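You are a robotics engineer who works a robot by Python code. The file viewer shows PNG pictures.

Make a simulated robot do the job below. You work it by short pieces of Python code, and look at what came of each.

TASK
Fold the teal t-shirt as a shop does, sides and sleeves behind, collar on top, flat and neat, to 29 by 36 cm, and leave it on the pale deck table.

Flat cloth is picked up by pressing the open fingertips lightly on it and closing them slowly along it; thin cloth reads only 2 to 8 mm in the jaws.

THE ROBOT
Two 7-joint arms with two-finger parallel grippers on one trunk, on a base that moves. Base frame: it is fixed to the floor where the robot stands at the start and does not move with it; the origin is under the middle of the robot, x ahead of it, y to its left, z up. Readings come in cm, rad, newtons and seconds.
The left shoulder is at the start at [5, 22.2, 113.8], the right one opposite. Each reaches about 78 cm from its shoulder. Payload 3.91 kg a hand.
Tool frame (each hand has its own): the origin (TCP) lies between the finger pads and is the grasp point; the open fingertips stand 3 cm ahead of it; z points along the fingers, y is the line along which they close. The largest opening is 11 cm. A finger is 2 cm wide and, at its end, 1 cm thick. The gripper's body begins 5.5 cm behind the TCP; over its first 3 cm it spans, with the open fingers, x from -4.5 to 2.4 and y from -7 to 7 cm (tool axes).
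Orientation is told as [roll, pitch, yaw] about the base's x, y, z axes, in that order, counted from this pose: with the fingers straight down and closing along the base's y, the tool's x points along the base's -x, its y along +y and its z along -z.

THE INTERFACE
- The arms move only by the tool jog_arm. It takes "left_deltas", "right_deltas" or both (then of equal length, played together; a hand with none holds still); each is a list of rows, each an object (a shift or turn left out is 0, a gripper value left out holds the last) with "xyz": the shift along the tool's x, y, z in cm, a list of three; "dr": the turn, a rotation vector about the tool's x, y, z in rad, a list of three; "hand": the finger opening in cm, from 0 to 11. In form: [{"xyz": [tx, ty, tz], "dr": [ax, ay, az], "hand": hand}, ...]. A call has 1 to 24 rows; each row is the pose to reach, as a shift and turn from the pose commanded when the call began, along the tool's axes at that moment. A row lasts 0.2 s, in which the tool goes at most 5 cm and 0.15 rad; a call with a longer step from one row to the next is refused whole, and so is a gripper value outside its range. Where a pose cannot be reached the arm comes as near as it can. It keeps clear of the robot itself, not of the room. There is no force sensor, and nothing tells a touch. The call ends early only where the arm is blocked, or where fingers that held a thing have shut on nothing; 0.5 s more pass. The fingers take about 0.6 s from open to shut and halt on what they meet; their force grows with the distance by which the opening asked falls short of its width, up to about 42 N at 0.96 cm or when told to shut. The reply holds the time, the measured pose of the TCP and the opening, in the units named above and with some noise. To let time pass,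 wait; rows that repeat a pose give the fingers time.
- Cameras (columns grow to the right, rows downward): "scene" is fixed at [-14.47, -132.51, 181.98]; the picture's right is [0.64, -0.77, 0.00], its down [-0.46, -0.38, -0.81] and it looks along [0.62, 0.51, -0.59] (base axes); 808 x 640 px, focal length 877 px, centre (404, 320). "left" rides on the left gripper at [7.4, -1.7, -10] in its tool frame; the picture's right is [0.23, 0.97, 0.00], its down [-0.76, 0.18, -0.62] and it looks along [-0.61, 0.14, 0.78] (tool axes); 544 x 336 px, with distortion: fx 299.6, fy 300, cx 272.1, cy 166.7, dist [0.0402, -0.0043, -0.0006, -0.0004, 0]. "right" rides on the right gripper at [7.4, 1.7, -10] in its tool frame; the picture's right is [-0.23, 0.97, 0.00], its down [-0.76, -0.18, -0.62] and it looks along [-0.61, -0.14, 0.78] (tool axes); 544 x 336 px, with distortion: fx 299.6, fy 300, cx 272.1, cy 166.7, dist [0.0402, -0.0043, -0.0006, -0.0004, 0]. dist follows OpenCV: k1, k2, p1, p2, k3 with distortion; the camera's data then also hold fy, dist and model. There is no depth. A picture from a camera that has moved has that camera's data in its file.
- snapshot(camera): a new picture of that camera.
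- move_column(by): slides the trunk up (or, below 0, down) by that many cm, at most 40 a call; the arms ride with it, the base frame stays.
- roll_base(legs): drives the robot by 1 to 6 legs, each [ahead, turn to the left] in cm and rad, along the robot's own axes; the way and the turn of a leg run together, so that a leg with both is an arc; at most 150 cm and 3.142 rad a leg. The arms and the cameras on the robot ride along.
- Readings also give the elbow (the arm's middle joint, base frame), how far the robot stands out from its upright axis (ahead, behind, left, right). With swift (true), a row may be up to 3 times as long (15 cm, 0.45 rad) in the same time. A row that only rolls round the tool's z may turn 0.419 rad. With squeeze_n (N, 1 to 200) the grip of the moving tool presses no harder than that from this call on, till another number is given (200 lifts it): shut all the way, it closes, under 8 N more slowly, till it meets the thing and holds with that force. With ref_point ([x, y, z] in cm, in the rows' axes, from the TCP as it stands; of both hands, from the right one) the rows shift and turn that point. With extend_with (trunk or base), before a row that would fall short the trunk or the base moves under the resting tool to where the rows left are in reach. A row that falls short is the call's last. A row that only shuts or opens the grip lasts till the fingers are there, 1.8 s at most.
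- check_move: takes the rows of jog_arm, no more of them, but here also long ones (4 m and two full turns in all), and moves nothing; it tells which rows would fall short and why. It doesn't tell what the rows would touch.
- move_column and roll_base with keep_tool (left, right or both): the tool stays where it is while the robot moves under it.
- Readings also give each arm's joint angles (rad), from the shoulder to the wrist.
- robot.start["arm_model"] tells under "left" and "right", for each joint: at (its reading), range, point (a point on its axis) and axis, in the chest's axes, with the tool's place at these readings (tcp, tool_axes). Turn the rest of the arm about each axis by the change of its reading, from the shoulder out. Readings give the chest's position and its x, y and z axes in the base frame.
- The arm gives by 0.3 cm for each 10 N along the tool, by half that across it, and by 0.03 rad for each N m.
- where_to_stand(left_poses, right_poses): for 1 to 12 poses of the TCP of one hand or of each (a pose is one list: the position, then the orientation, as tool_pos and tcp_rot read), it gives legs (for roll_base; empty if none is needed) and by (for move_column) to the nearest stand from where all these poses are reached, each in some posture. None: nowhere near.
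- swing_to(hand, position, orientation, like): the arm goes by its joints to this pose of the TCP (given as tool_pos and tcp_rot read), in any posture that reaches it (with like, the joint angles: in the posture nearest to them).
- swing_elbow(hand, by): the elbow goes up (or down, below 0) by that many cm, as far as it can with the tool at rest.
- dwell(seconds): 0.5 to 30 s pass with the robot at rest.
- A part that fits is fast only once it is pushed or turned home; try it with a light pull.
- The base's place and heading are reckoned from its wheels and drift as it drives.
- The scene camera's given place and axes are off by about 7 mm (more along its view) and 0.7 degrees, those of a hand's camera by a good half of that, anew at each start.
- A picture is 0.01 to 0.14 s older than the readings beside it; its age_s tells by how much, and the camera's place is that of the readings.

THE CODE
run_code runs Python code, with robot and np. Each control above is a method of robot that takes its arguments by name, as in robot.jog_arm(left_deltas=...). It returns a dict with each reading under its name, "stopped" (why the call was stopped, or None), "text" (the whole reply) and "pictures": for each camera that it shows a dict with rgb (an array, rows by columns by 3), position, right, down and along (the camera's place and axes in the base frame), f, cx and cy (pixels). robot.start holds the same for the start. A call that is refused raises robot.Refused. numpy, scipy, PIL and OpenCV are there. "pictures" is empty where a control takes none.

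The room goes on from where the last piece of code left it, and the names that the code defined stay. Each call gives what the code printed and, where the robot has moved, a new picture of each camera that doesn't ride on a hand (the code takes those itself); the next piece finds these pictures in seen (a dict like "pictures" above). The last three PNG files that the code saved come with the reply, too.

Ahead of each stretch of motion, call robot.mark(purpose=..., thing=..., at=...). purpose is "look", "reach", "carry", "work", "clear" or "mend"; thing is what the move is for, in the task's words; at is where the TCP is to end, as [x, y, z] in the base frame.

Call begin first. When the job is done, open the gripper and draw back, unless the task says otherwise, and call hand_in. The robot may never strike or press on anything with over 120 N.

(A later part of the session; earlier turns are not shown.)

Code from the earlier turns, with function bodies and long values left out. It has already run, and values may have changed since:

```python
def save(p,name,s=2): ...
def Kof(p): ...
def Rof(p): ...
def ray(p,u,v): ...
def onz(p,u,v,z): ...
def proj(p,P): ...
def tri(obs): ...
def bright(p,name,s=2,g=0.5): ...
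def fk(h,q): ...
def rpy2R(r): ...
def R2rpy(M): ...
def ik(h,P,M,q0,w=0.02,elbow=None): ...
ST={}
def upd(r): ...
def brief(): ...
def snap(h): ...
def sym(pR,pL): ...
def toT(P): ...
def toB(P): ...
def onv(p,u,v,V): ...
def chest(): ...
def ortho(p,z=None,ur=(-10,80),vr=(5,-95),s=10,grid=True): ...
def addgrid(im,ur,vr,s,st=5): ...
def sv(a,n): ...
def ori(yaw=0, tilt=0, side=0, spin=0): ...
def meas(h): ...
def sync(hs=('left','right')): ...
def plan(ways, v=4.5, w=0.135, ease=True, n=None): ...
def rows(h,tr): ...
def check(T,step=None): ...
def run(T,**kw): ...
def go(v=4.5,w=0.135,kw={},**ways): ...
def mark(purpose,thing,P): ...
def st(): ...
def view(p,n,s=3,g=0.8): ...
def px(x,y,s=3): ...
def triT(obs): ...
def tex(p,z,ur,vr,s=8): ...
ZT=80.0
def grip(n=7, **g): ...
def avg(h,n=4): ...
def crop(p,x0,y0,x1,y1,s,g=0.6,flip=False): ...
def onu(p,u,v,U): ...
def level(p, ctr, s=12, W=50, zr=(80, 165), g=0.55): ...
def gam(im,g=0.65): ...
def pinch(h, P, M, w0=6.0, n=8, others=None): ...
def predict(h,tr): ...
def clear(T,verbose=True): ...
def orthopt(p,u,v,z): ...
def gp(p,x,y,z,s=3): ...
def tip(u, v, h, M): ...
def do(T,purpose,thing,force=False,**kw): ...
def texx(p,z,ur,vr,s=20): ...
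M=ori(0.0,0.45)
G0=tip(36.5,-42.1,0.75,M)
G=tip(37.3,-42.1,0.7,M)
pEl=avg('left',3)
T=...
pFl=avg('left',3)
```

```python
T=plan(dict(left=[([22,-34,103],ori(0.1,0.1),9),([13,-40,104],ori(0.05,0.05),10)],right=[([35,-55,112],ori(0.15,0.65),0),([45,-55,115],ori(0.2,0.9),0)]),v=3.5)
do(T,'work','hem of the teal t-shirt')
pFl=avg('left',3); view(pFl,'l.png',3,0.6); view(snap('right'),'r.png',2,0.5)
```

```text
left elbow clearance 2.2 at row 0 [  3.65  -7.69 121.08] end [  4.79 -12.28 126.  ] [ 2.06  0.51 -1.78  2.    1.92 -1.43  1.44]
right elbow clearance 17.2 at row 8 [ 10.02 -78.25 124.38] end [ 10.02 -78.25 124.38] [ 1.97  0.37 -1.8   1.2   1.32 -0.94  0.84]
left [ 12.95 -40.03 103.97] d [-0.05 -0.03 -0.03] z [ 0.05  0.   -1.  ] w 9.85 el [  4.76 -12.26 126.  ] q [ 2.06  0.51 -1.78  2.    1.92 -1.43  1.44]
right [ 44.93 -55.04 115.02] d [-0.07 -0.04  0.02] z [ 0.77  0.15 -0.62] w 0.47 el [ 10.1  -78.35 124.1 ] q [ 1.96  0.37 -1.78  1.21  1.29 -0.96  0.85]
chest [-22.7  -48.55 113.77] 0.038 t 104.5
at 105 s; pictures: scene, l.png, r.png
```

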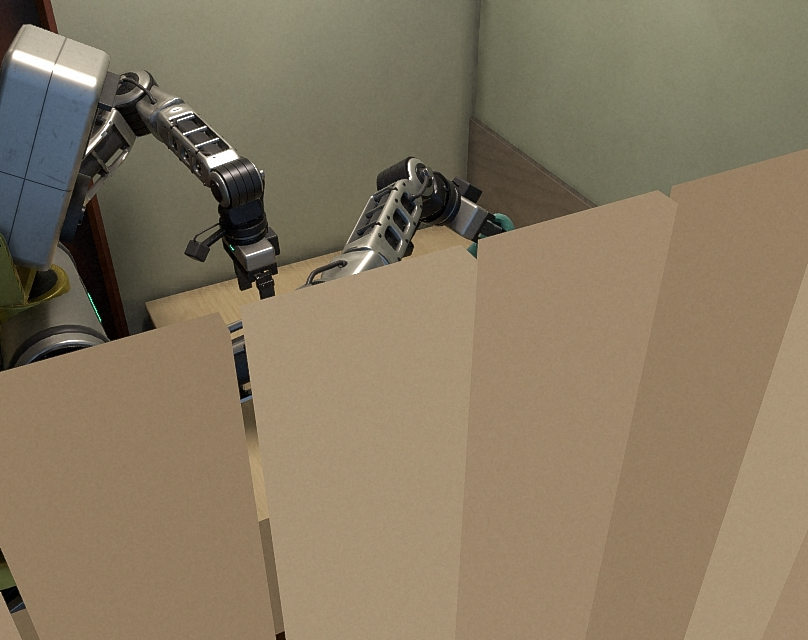

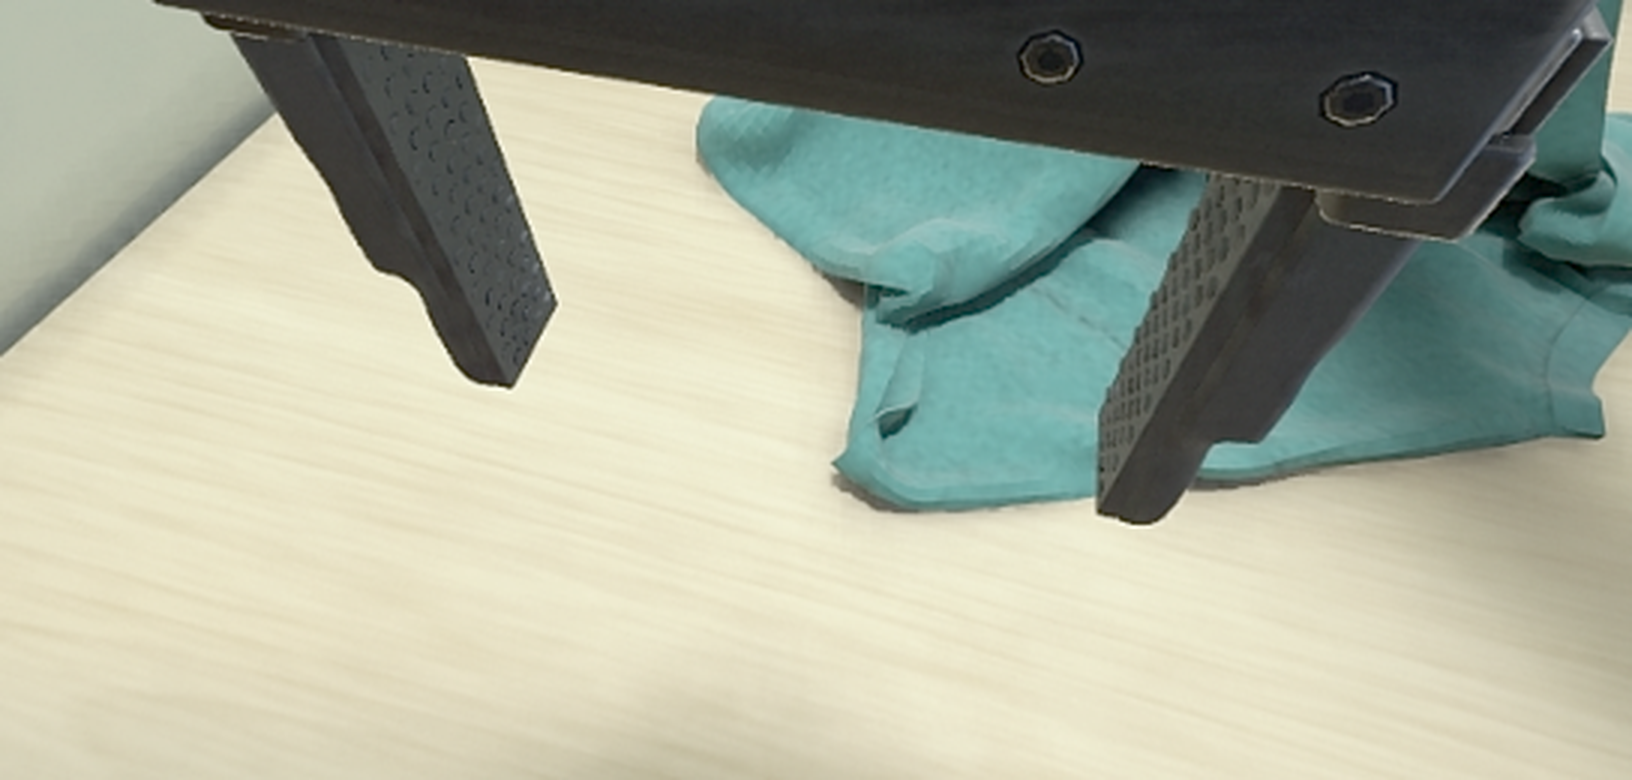

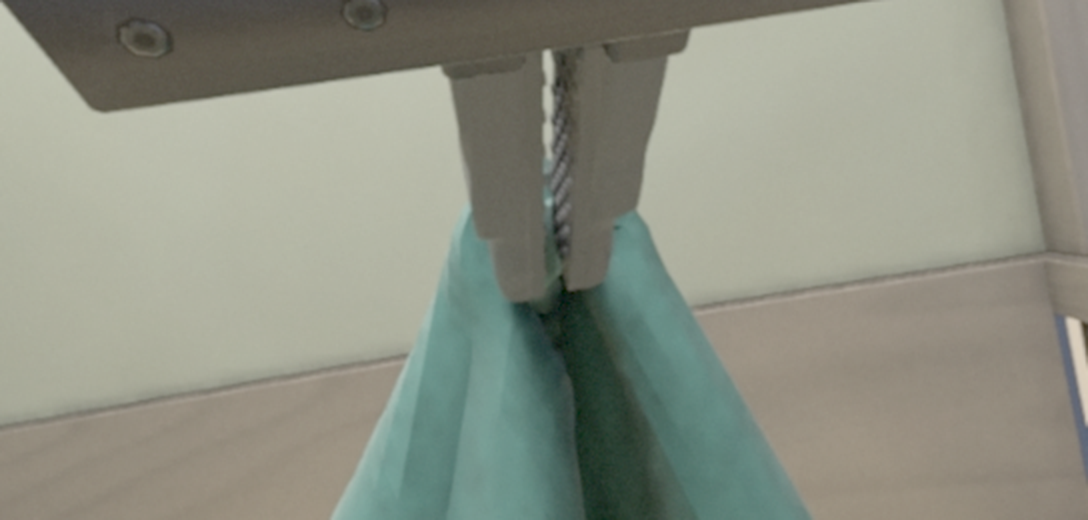

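```python
pFl=avg('left',6)
sv(crop(pFl,150,70,330,230,7,0.6,True),'b.png'); sv(gam(ortho(pFl,ZT+1.5,(15,50),(-20,-75),22),0.7),'a.png')
```

```text
at 105 s; pictures: b.png, a.png
```

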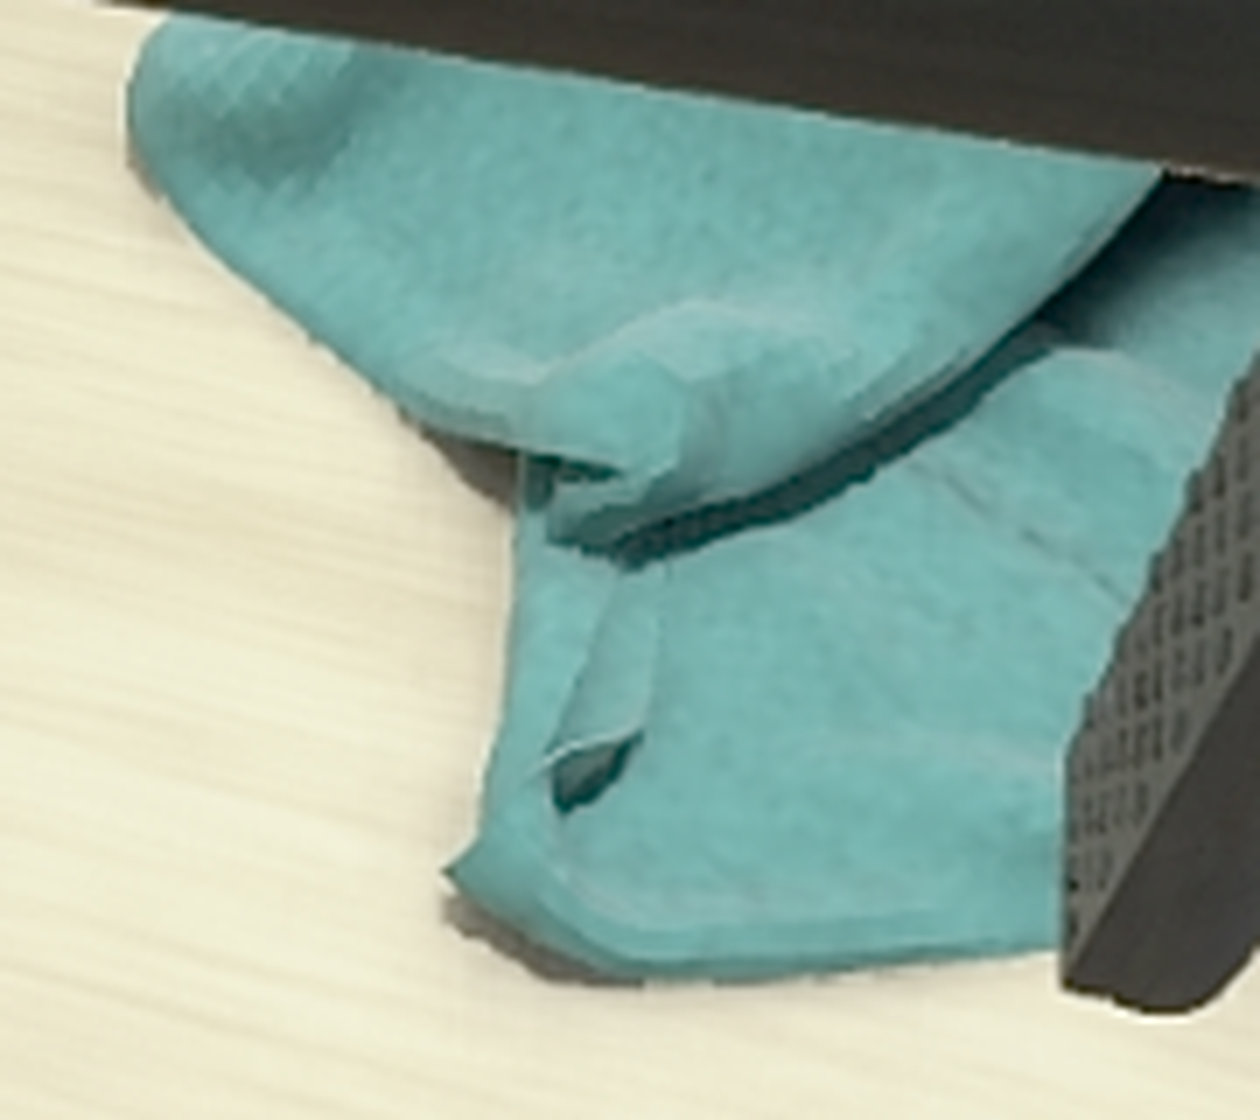

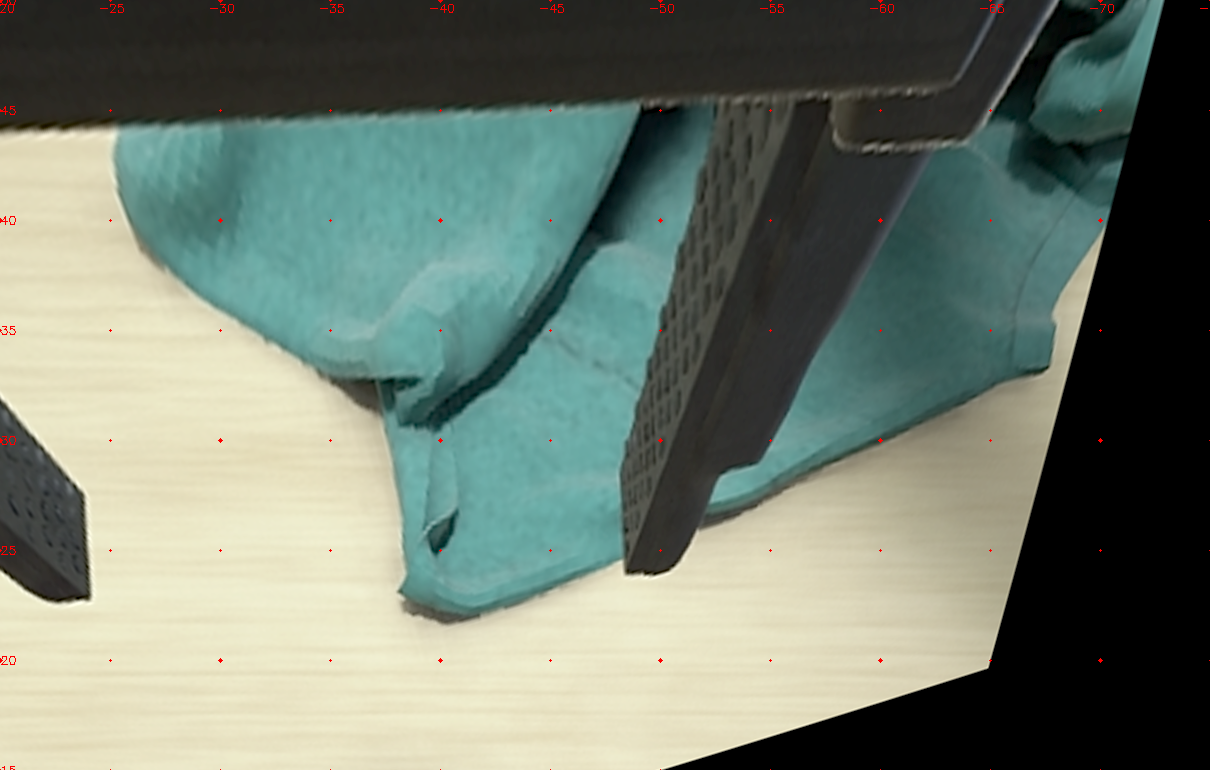

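```python
M=ori(0.0,0.5)
T=plan(dict(left=[([26,-39,89],M,7)]),v=3.5)
do(T,'reach','hem corner of the teal t-shirt')
pGl=avg('left',4); view(pGl,'l.png',3,0.6)
```

```text
left elbow clearance 6.8 at row 0 [  5.   -12.32 125.61] end [  8.43 -14.38 118.15] [ 1.76  0.42 -2.07  1.84  1.08 -1.06  1.58]
left [ 26.03 -39.03  88.99] d [ 0.03 -0.03 -0.01] z [ 0.48 -0.   -0.88] w 7.16 el [  8.4  -14.44 118.2 ] q [ 1.77  0.42 -2.08  1.84  1.08 -1.05  1.59]
right [ 44.95 -55.03 114.99] d [-0.05 -0.03 -0.01] z [ 0.77  0.15 -0.62] w 0.47 el [ 10.1  -78.35 124.  ] q [ 1.96  0.37 -1.78  1.21  1.3  -0.96  0.85]
chest [-22.69 -48.54 113.7 ] 0.038 t 107.1
at 107 s; pictures: scene, l.png
```

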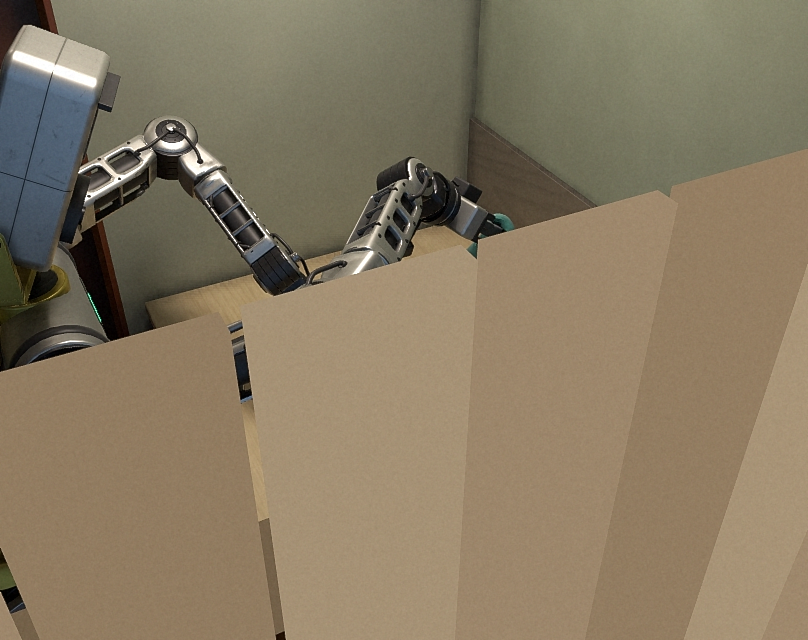

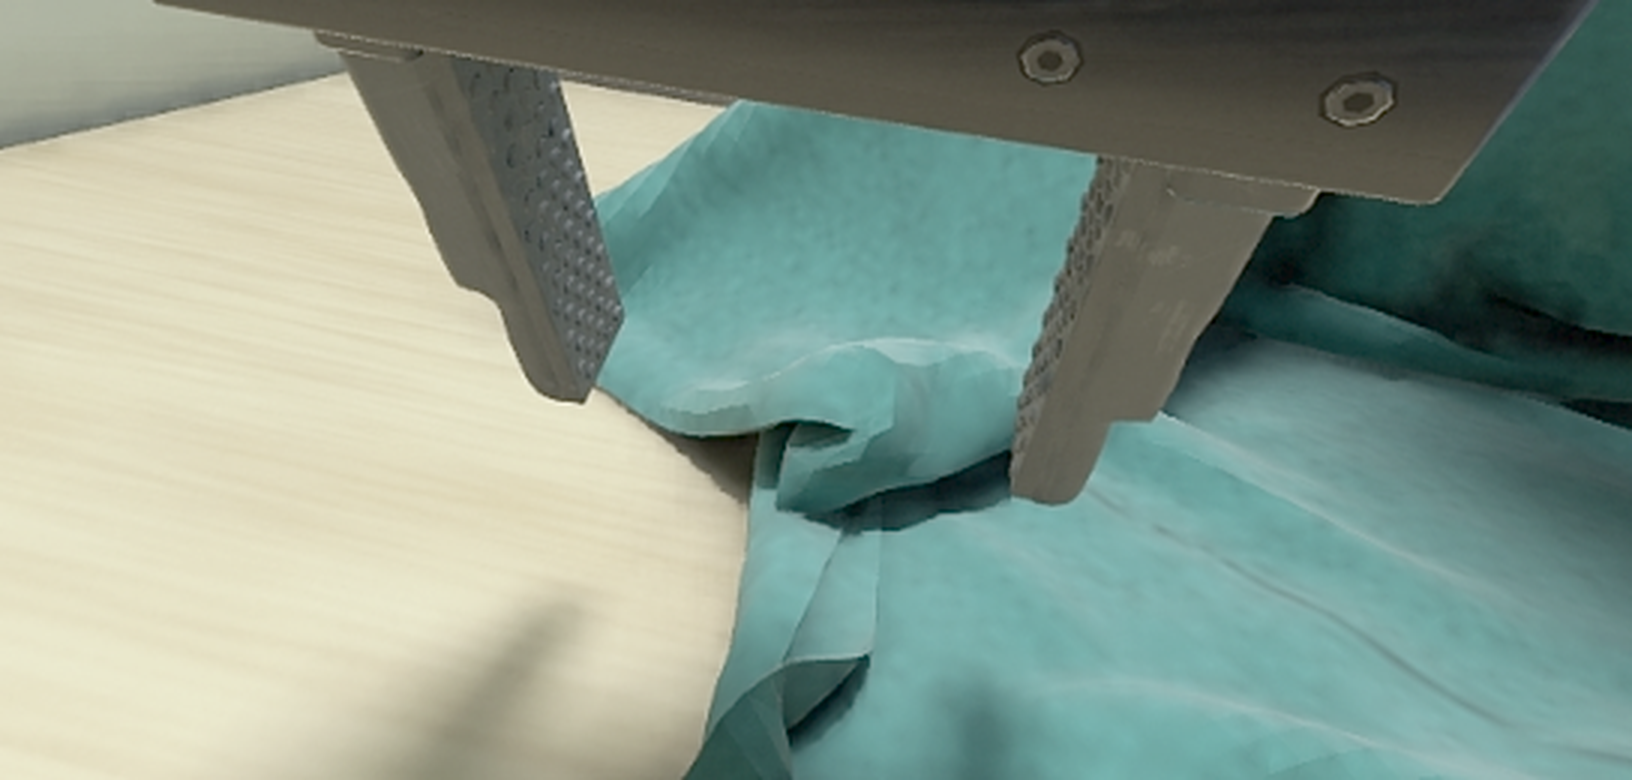

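```python
def cp_(x,y,x1,y1,s): return x1-1-((x+.5)/s-.5), y1-1-((y+.5)/s-.5)
for n,a,b in(('tip',(780,508),(548,540)),('notch',(855,430),(622,472)),('cuff',(869,655),(643,733)),('bump',(893,420),(682,455)),('cuffL',(785,662),(553,750))):
    print(n,triT([(pGl,*px(*a)),(pFl,*cp_(*b,330,230,7))]))
sv(crop(avg('left',4),190,60,340,170,9,0.6,True),'a.png')
```

```text
tip (array([ 30.37, -38.22,  81.91]), [0.03, 0.03])
notch (array([ 30.59, -39.49,  84.07]), [0.09, 0.09])
cuff (array([ 25.76, -40.79,  83.14]), [0.09, 0.09])
bump (array([ 31.39, -40.33,  84.  ]), [0.05, 0.05])
cuffL (array([ 24.41, -39.56,  84.01]), [0.01, 0.01])
at 107 s; pictures: a.png
```

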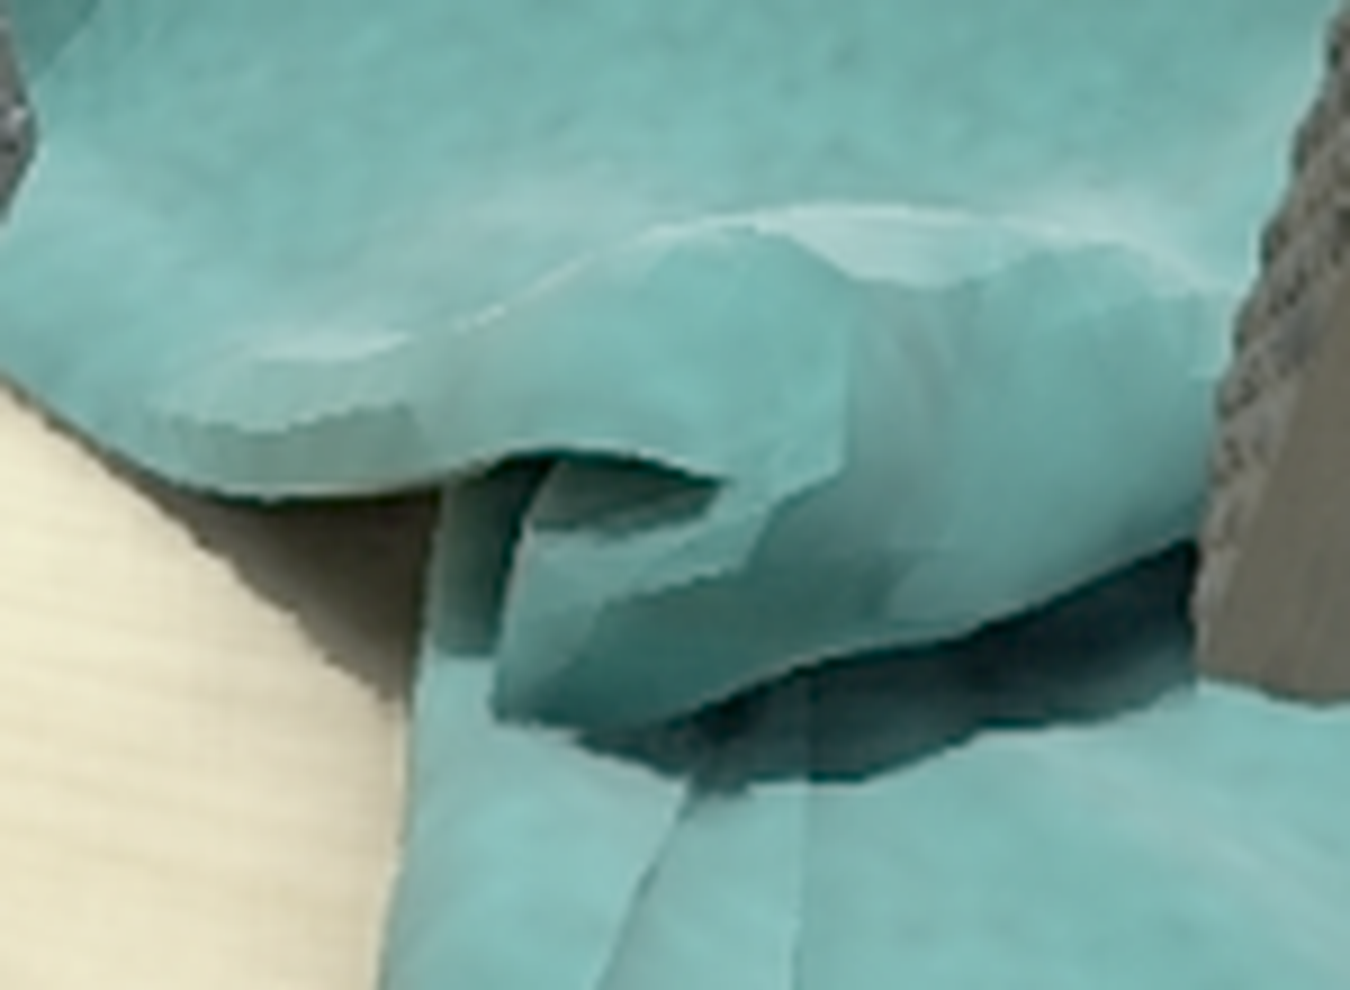

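```python
def closing(P,M,w0,n=6,drift=(0,0,0)):
    P=np.array(P,float); gs=list(np.linspace(w0,0,n+1)[1:])+[0,0]; d=np.array(drift,float)
    return [(P+d*(i+1)/len(gs)+0.03*(i+1)*M[:,0]*-1*np.array([1,1,0]),M,float(g)) for i,g in enumerate(gs)]
M=ori(0.0,0.5); G=tip(31.9,-39.4,2.2,M)
T=plan(dict(left=[(tip(31,-39.4,4.5,M),M,6.2),(G,M,6.0)]),v=[2,1.2])
T['left']+=closing(G,M,6.0)
do(T,'reach','hem corner of the teal t-shirt')
view(snap('left'),'l.png',2,0.6)
T=plan(dict(left=[([29,-36,93],None,0)]),v=3)
do(T,'work','hem corner of the teal t-shirt')
view(snap('left'),'l2.png',2,0.6)
```

```text
left elbow clearance 9.3 at row 0 [  8.62 -14.77 117.96] end [  9.65 -16.78 115.35] [ 1.66  0.34 -2.09  1.59  1.09 -0.95  1.47]
left [ 30.7 -39.4  85.3] d [ 0.03 -0.    0.04] z [ 0.48 -0.   -0.88] w 0.4 el [  9.71 -16.81 115.4 ] q [ 1.66  0.34 -2.09  1.58  1.09 -0.95  1.47]
right [ 44.95 -55.05 114.98] d [-0.05 -0.05 -0.02] z [ 0.77  0.15 -0.62] w 0.47 el [ 10.1  -78.35 124.1 ] q [ 1.96  0.37 -1.78  1.21  1.29 -0.96  0.85]
chest [-22.7  -48.55 113.76] 0.038 t 111.8
left elbow clearance 6.9 at row 4 [  7.04 -12.36 120.12] end [  7.04 -12.36 120.12] [ 1.84  0.5  -2.05  1.78  1.21 -1.03  1.39]
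left [ 29.   -35.97  93.05] d [0.   0.03 0.05] z [ 0.48 -0.   -0.88] w 0.4 el [  7.   -12.34 120.2 ] q [ 1.85  0.5  -2.05  1.78  1.22 -1.03  1.39]
right [ 44.95 -55.06 114.99] d [-0.05 -0.06 -0.01] z [ 0.77  0.15 -0.62] w 0.47 el [ 10.1  -78.35 124.1 ] q [ 1.96  0.37 -1.78  1.21  1.3  -0.96  0.85]
chest [-22.7  -48.55 113.71] 0.038 t 113.2
at 114 s; pictures: scene, l.png, l2.png
```

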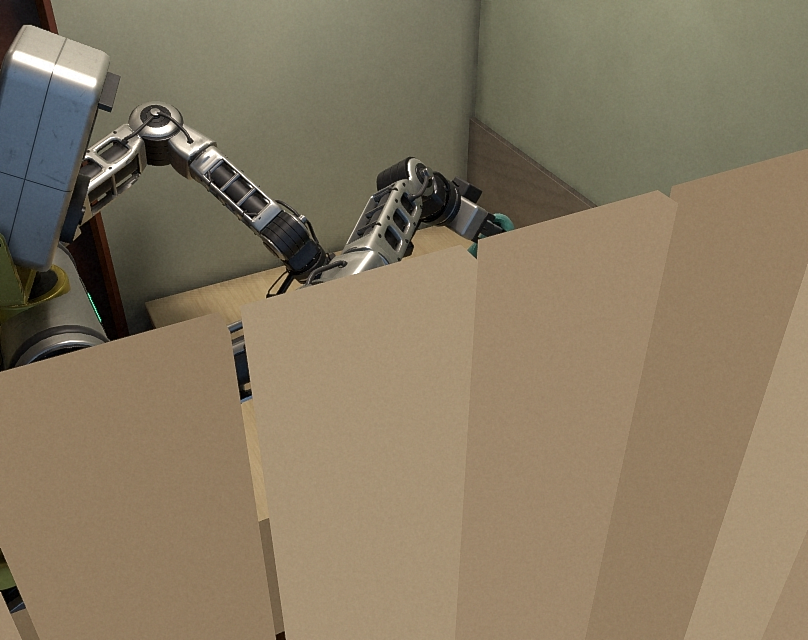

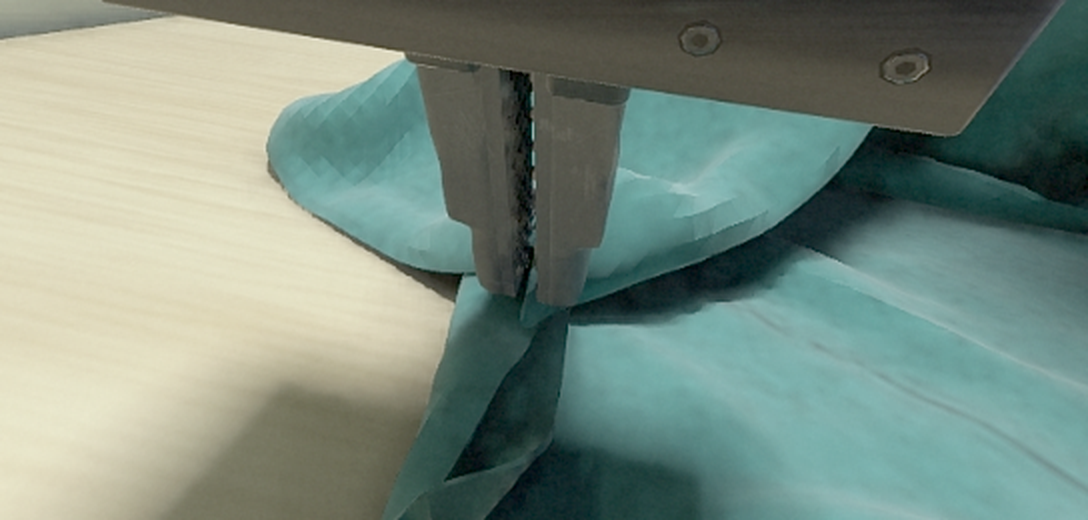

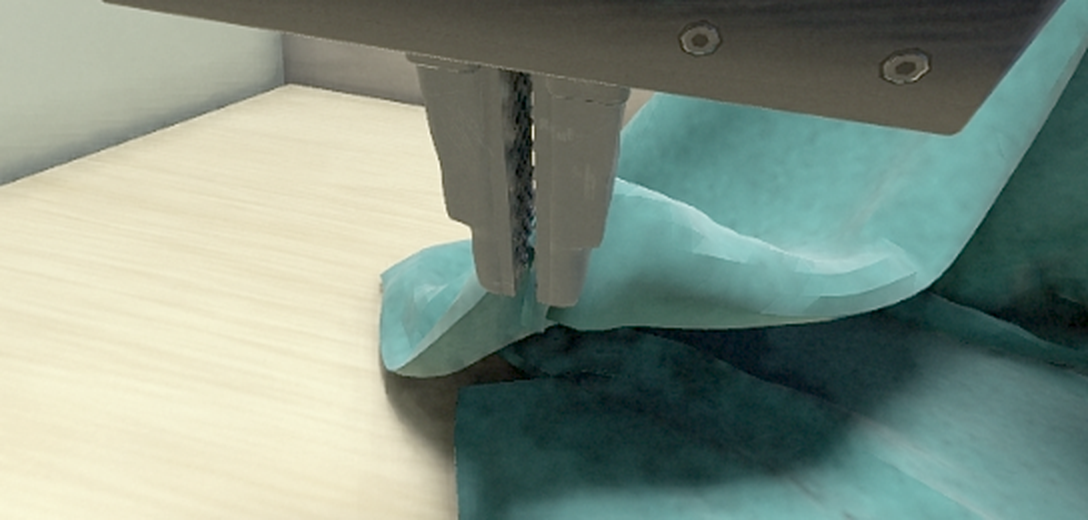

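```python
T=plan(dict(left=[([33,-34,108],ori(0,0.65),0),([35,-31,128],ori(0.05,0.95),0),([30,-30,150],ori(0.1,1.25),0)],right=[([41,-60,119],ori(0.1,0.9),0),([37,-64,131],ori(0,1.0),0),([30,-65,150],ori(-0.1,1.25),0)]),v=4)
do(T,'work','hem of the teal t-shirt')
pHl=snap('left'); pHr=snap('right')
view(pHl,'l.png',2,0.6); view(pHr,'r.png',2,0.6); sv(crop(snap('scene'),230,0,530,300,3,0.5),'a.png')
```

```text
left elbow clearance 5.3 at row 6 [  2.51 -10.8  128.11] end [ -3.82 -16.2  137.62] [ 2.58  0.38 -1.7   1.06  1.44 -1.31  0.73]
right elbow clearance 16.7 at row 1 [  9.25 -80.12 124.68] end [ -1.27 -80.54 137.15] [ 2.57  0.43 -1.64  1.12  1.34 -1.41  0.78]
left [ 29.97 -30.03 150.02] d [-0.03 -0.03  0.02] z [ 0.95  0.09 -0.31] w 0.4 el [ -3.95 -16.04 137.7 ] q [ 2.59  0.39 -1.71  1.07  1.44 -1.3   0.74]
right [ 29.86 -64.97 150.02] d [-0.14  0.03  0.02] z [ 0.94 -0.1  -0.32] w 0.47 el [ -1.34 -80.52 137.2 ] q [ 2.58  0.43 -1.64  1.13  1.34 -1.42  0.79]
chest [-22.69 -48.54 113.79] 0.038 t 117.6
at 119 s; pictures: scene, l.png, r.png, a.png
```

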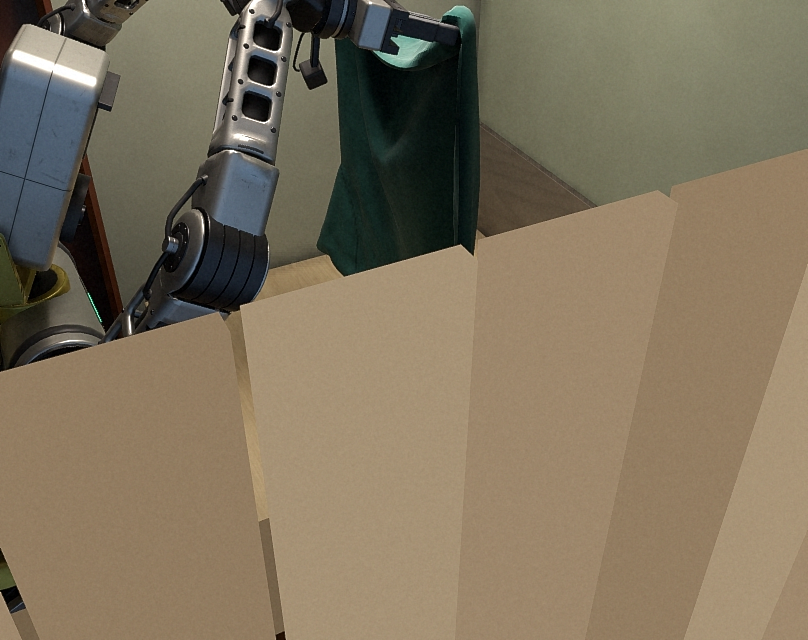

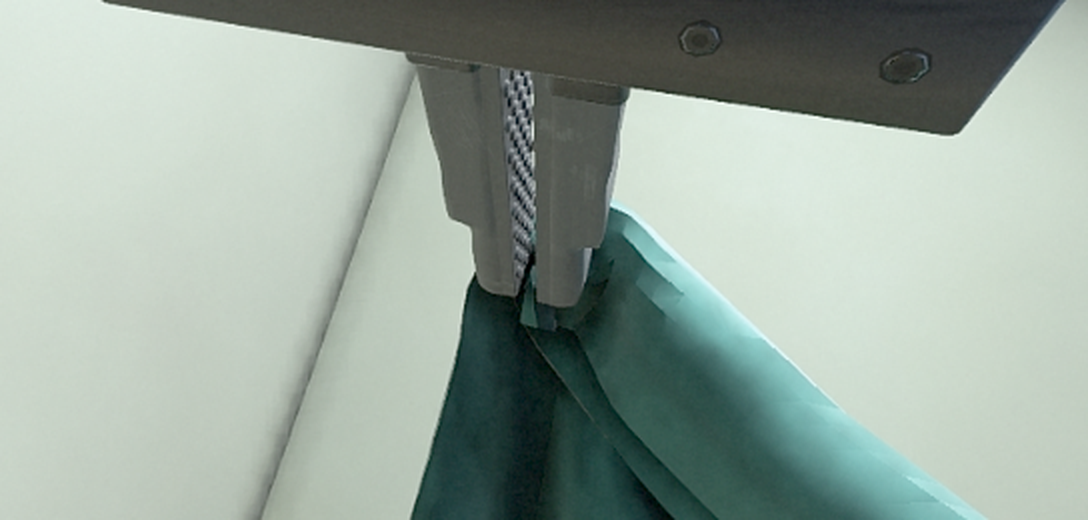

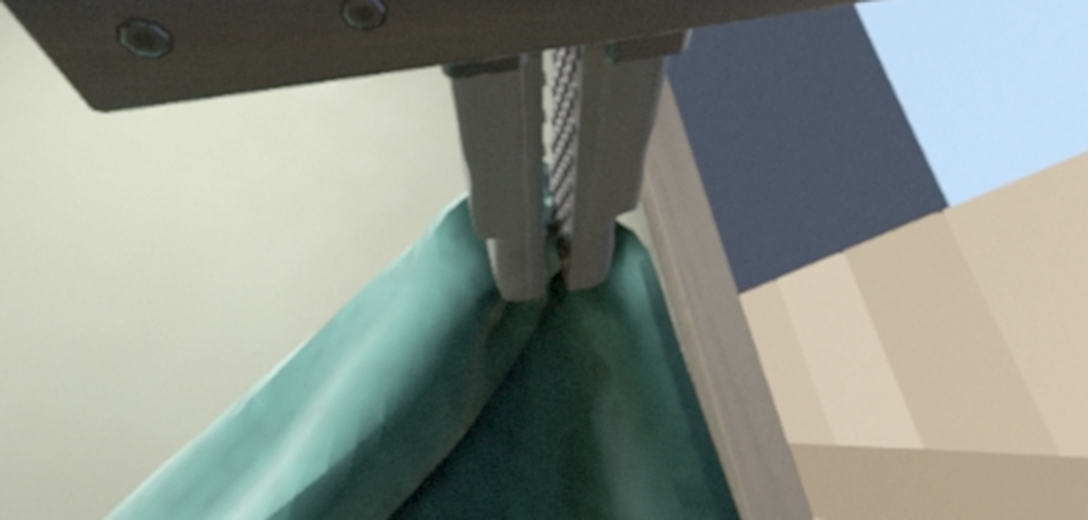

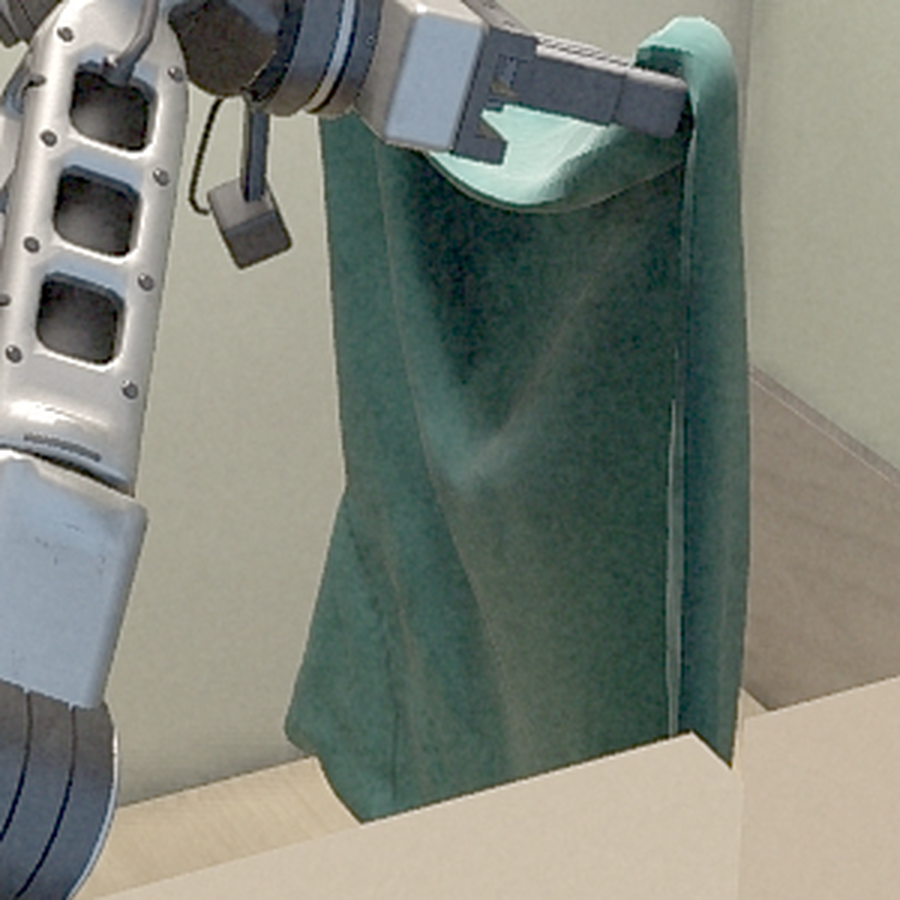

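```python
def roll(legs,**kw):
    r=upd(robot.roll_base(legs=legs,**kw)); sync(); st(); return r
mark('carry','teal t-shirt',[0,-66,150])
roll([[-30,0]])
cu=toT(ST['chest position'])
T=plan(dict(left=[([-7,-28,138],ori(-0.2,0.9),0),([-8,-26,116],ori(-0.45,0.55),0)],right=[([-7,-67,138],ori(0.3,0.9),0),([-8,-67.5,116],ori(0.65,0.5),0)]),v=4)
print(check(T)); clear(T)
for h in T: print(T[h][-1][0]+2.5*T[h][-1][1][:,2])
view(snap('left'),'l.png',2,0.6); view(snap('right'),'r.png',2,0.6)
```

```text
left [  0.08 -31.46 150.  ] d [0. 0. 0.] z [ 0.95  0.09 -0.31] w 0.4 el [-33.66 -17.23 137.7 ] q [ 2.59  0.39 -1.71  1.07  1.44 -1.3   0.74]
right [ -0.23 -66.44 149.98] d [0. 0. 0.] z [ 0.94 -0.11 -0.32] w 0.47 el [-31.45 -81.79 137.2 ] q [ 2.58  0.43 -1.64  1.13  1.34 -1.42  0.79]
chest [-52.7  -49.6  113.79] 0.033 t 121.4
every row is in reach
left elbow clearance 5.4 at row 11 [-36.29  -1.94 123.89] end [-36.29  -1.94 123.89] [ 2.25  1.05 -1.76  1.92  1.81 -1.33  0.41]
right elbow clearance 12.4 at row 11 [-31.32 -95.15 123.44] end [-31.32 -95.15 123.44] [ 2.15  1.   -1.63  1.92  1.85 -1.4   0.35]
[ -6.82 -26.57 113.87]
[ -7.05 -66.77 113.81]
at 123 s; pictures: scene, l.png, r.png
```

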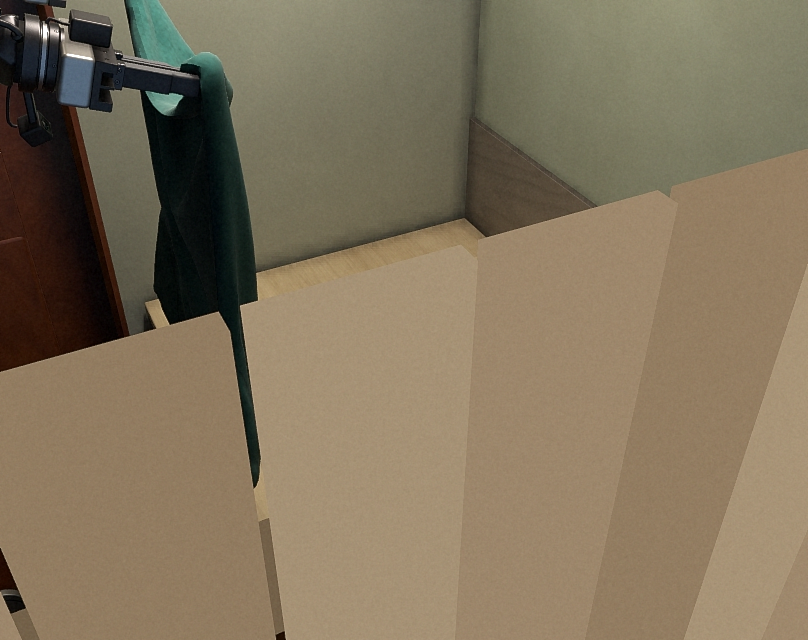

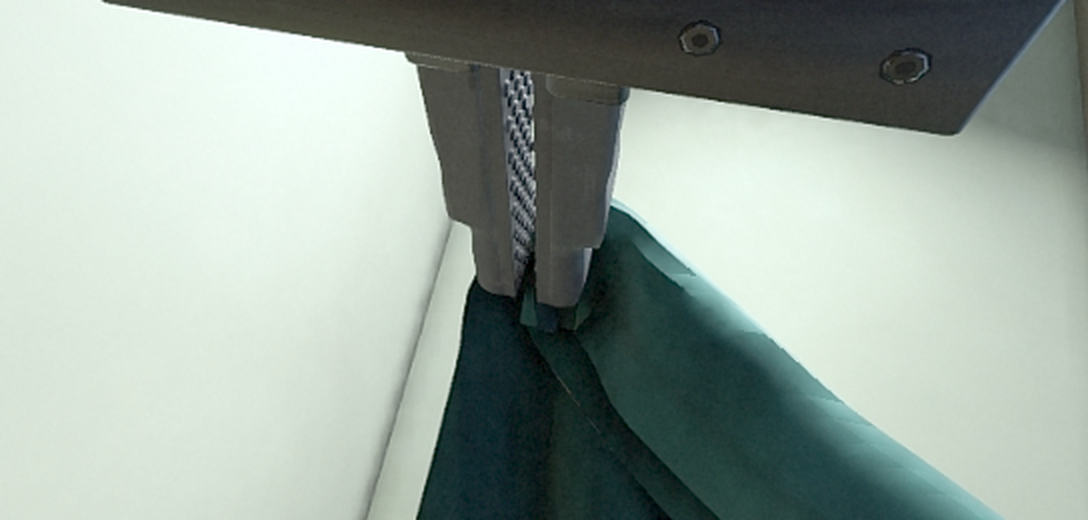

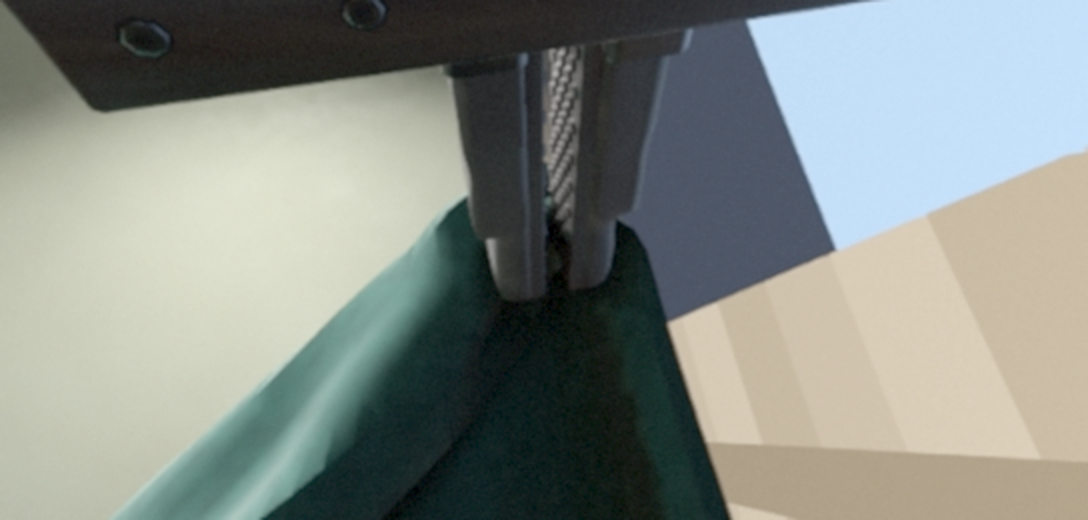

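```python
def at(tp,M,d=2.5): return np.array(tp,float)-d*M[:,2]
Ml1,Mr1=ori(-0.15,1.05),ori(0.2,1.05); Ml2,Mr2=ori(-0.45,0.55),ori(0.65,0.5)
T=plan(dict(left=[(at([-7,-28.5,144],Ml1),Ml1,0),(at([-7.5,-26.5,113],Ml2),Ml2,0)],right=[(at([-7,-66,144],Mr1),Mr1,0),(at([-7.5,-65.5,113],Mr2),Mr2,0)]),v=[3,4])
do(T,'work','teal t-shirt')
pIl=snap('left'); pIr=snap('right'); view(pIl,'l.png',2,0.6); view(pIr,'r.png',2,0.6); sv(crop(snap('scene'),40,140,300,400,3,0.5),'a.png')
```

```text
left elbow clearance 5.0 at row 12 [-36.77  -1.53 123.4 ] end [-36.77  -1.53 123.4 ] [ 2.25  1.08 -1.77  1.96  1.8  -1.32  0.42]
right elbow clearance 12.7 at row 12 [-30.85 -94.83 123.44] end [-30.85 -94.83 123.44] [ 2.14  0.99 -1.63  1.95  1.83 -1.38  0.4 ]
left [ -8.65 -25.95 115.13] d [ 0.03 -0.02 -0.  ] z [ 0.47 -0.23 -0.85] w 0.38 el [-36.58  -1.52 123.2 ] q [ 2.23  1.08 -1.74  1.96  1.79 -1.33  0.43]
right [ -8.47 -66.23 115.13] d [-0.02 -0.01 -0.06] z [ 0.38  0.29 -0.88] w 0.47 el [-30.64 -94.84 123.2 ] q [ 2.12  0.99 -1.6   1.95  1.83 -1.39  0.4 ]
chest [-52.71 -49.6  113.83] 0.033 t 130.4
at 132 s; pictures: scene, l.png, r.png, a.png
```

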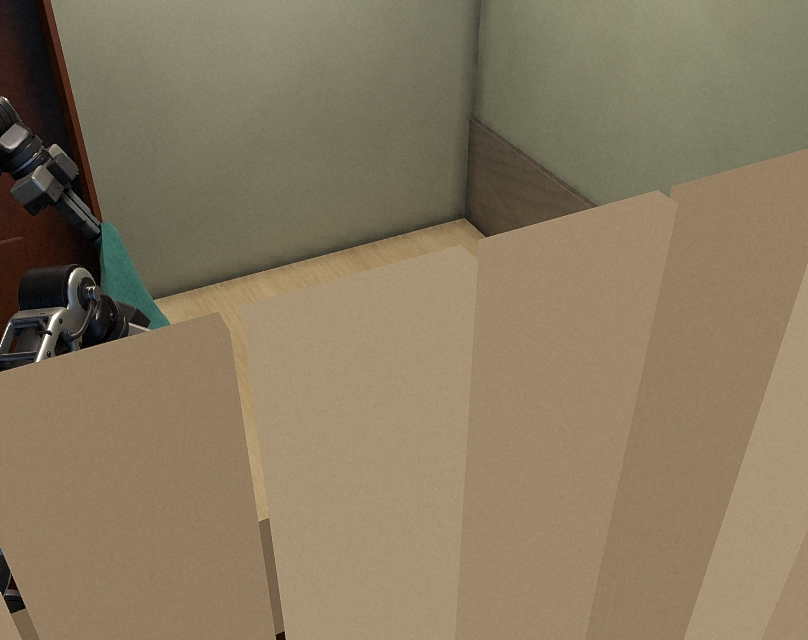

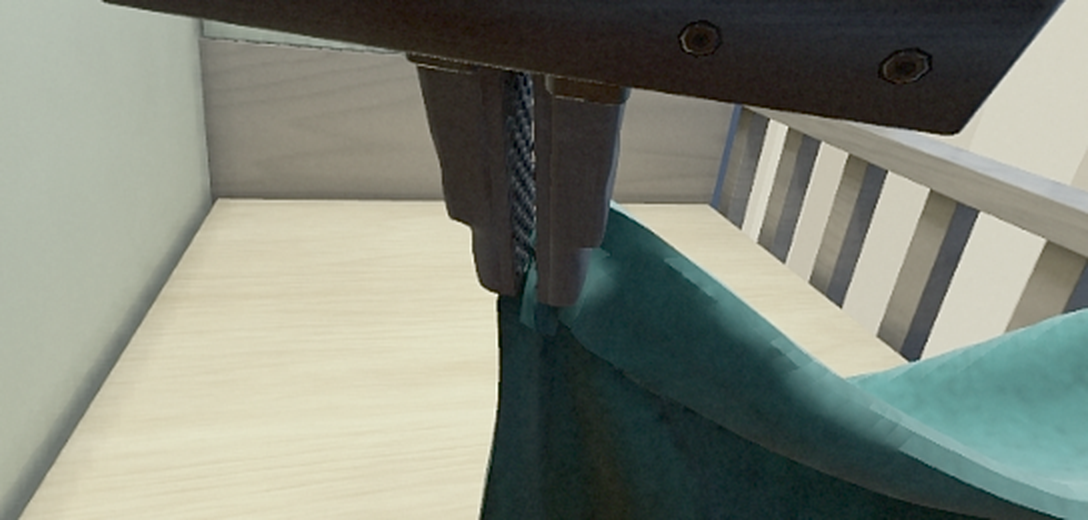

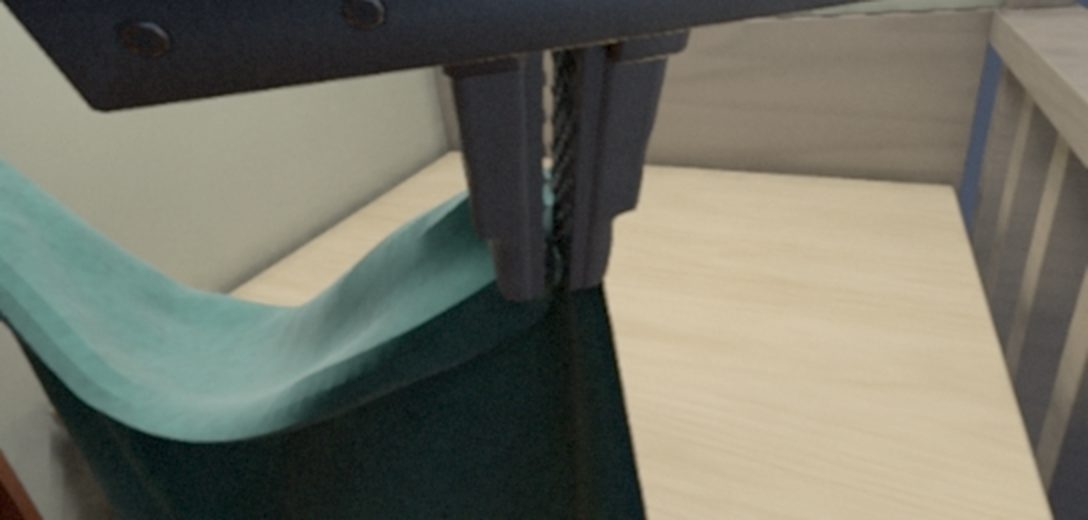

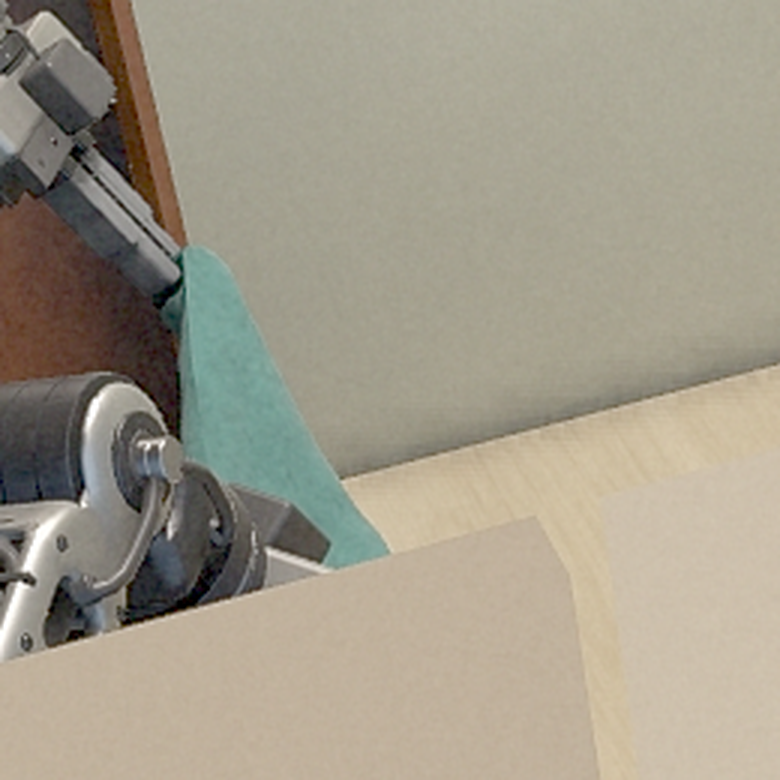

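```python
R_=[(548,315),(500,338),(400,385),(300,425),(200,441),(100,408),(30,345)]
L_=[(560,325),(620,365),(700,410),(800,455),(900,490),(1000,510),(1080,520)]
for U in(-6,-8,-10):
    a=np.array([onu(pIr,*px(x,y,2),U) for x,y in R_]); b=np.array([onu(pIl,*px(x,y,2),U) for x,y in L_])
    print(U,'\n',a[:,1:].T,'\n',b[:,1:].T)
# railing height
for x,y in[(1085,197),(960,160),(1085,235),(1085,250)]: print([onv(pIl,*px(x,y,2),V) for V in(-87,-89,-93)])
print([toT(onz(pIl,*px(x,y,2),80)) for x,y in[(216,199),(709,205),(25,515),(910,362)]],[toT(onz(pIr,*px(x,y,2),80)) for x,y in[(451,152),(953,186),(1052,515)]])
```

```text
-6 
 [[-64.44 -62.64 -57.93 -51.42 -42.87 -33.76 -29.15]
 [110.07 108.84 105.64 101.59  97.72  97.19 100.67]] 
 [[-27.78 -29.89 -33.07 -37.65 -42.99 -48.97 -54.31]
 [110.06 108.53 106.52 104.07 101.67  99.73  98.34]]
-8 
 [[-65.58 -64.07 -60.11 -54.65 -47.46 -39.81 -35.94]
 [111.72 110.68 108.   104.6  101.34 100.9  103.82]] 
 [[-27.02 -28.82 -31.53 -35.45 -40.01 -45.12 -49.68]
 [111.47 110.16 108.44 106.35 104.3  102.64 101.46]]
-10 
 [[-66.72 -65.5  -62.29 -57.87 -52.05 -45.86 -42.73]
 [113.37 112.53 110.35 107.6  104.97 104.6  106.97]] 
 [[-26.25 -27.75 -30.   -33.24 -37.03 -41.27 -45.05]
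 [112.88 111.79 110.37 108.63 106.93 105.56 104.57]]
[array([ 18.78, -87.  , 104.37]), array([ 19.97, -89.  , 103.9 ]), array([ 22.36, -93.  , 102.94])]
[array([ 31.49, -87.  , 103.55]), array([ 33.08, -89.  , 103.05]), array([ 36.26, -93.  , 102.04])]
[array([ 17.44, -87.  , 101.1 ]), array([ 18.6 , -89.  , 100.52]), array([ 20.9 , -93.  ,  99.36])]
[array([ 16.92, -87.  ,  99.81]), array([ 18.06, -89.  ,  99.19]), array([ 20.33, -93.  ,  97.95])]
[array([73.28, -0.35, 80.  ]), array([ 72.56, -83.93,  80.  ]), array([18.48, -0.65, 80.  ]), array([ 26.31, -84.5 ,  80.  ])] [array([74.78, -0.79, 80.  ]), array([ 74.8 , -85.58,  80.  ]), array([ 20.74, -85.67,  80.  ])]
at 132 s; pictures: none, as the robot has not moved
```

```python
def clear(T,verbose=True):
    ok=True
    for h in T:
        els,q=predict(h,T[h])
        if h=='left':
            d=np.where(els[:,0]>-5,1-els[:,1],np.minimum(10-els[:,1],np.hypot(els[:,0]+5,np.minimum(els[:,1]-1,0))))-6.5
        else:
            d=np.minimum(np.hypot(np.maximum(els[:,1]+86.5,0),np.maximum(els[:,2]-104.5,0)),els[:,1]+114)-6.5
        d=np.minimum(d,els[:,2]-86.5); i=int(np.argmin(d))
        if verbose: print(h,'elbow clearance %.1f at row %d'%(d[i],i),els[i],'end',els[-1],q)
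        ok&=d[i]>1
    return ok
Ml2,Mr2=ori(-0.35,0.45),ori(0.5,0.45)
T=plan(dict(left=[(at([-5,-22.8,101],Ml2),Ml2,0)],right=[(at([-5,-66.3,101],Mr2),Mr2,0)]),v=2.5)
do(T,'work','hem of the teal t-shirt')
pIl=snap('left'); pIr=snap('right'); view(pIl,'l.png',2,0.6); view(pIr,'r.png',2,0.6)
```

```text
left elbow clearance 4.4 at row 5 [-35.92  -0.9  120.05] end [-35.78  -0.91 119.81] [ 2.03  1.11 -1.9   1.95  1.59 -1.17  0.46]
right elbow clearance 8.7 at row 6 [-29.14 -94.85 119.68] end [-29.14 -94.85 119.68] [ 1.92  0.99 -1.77  2.03  1.54 -1.2   0.6 ]
left [ -6.05 -22.46 103.24] d [-0.03 -0.03 -0.01] z [ 0.41 -0.15 -0.9 ] w 0.38 el [-35.75  -0.92 119.7 ] q [ 2.02  1.11 -1.9   1.96  1.59 -1.17  0.46]
right [ -5.94 -66.86 103.2 ] d [ 0.01 -0.03 -0.05] z [ 0.38  0.21 -0.9 ] w 0.47 el [-29.2  -94.84 119.6 ] q [ 1.93  0.99 -1.77  2.03  1.54 -1.2   0.59]
chest [-52.73 -49.61 113.81] 0.033 t 134.2
at 135 s; pictures: scene, l.png, r.png
```

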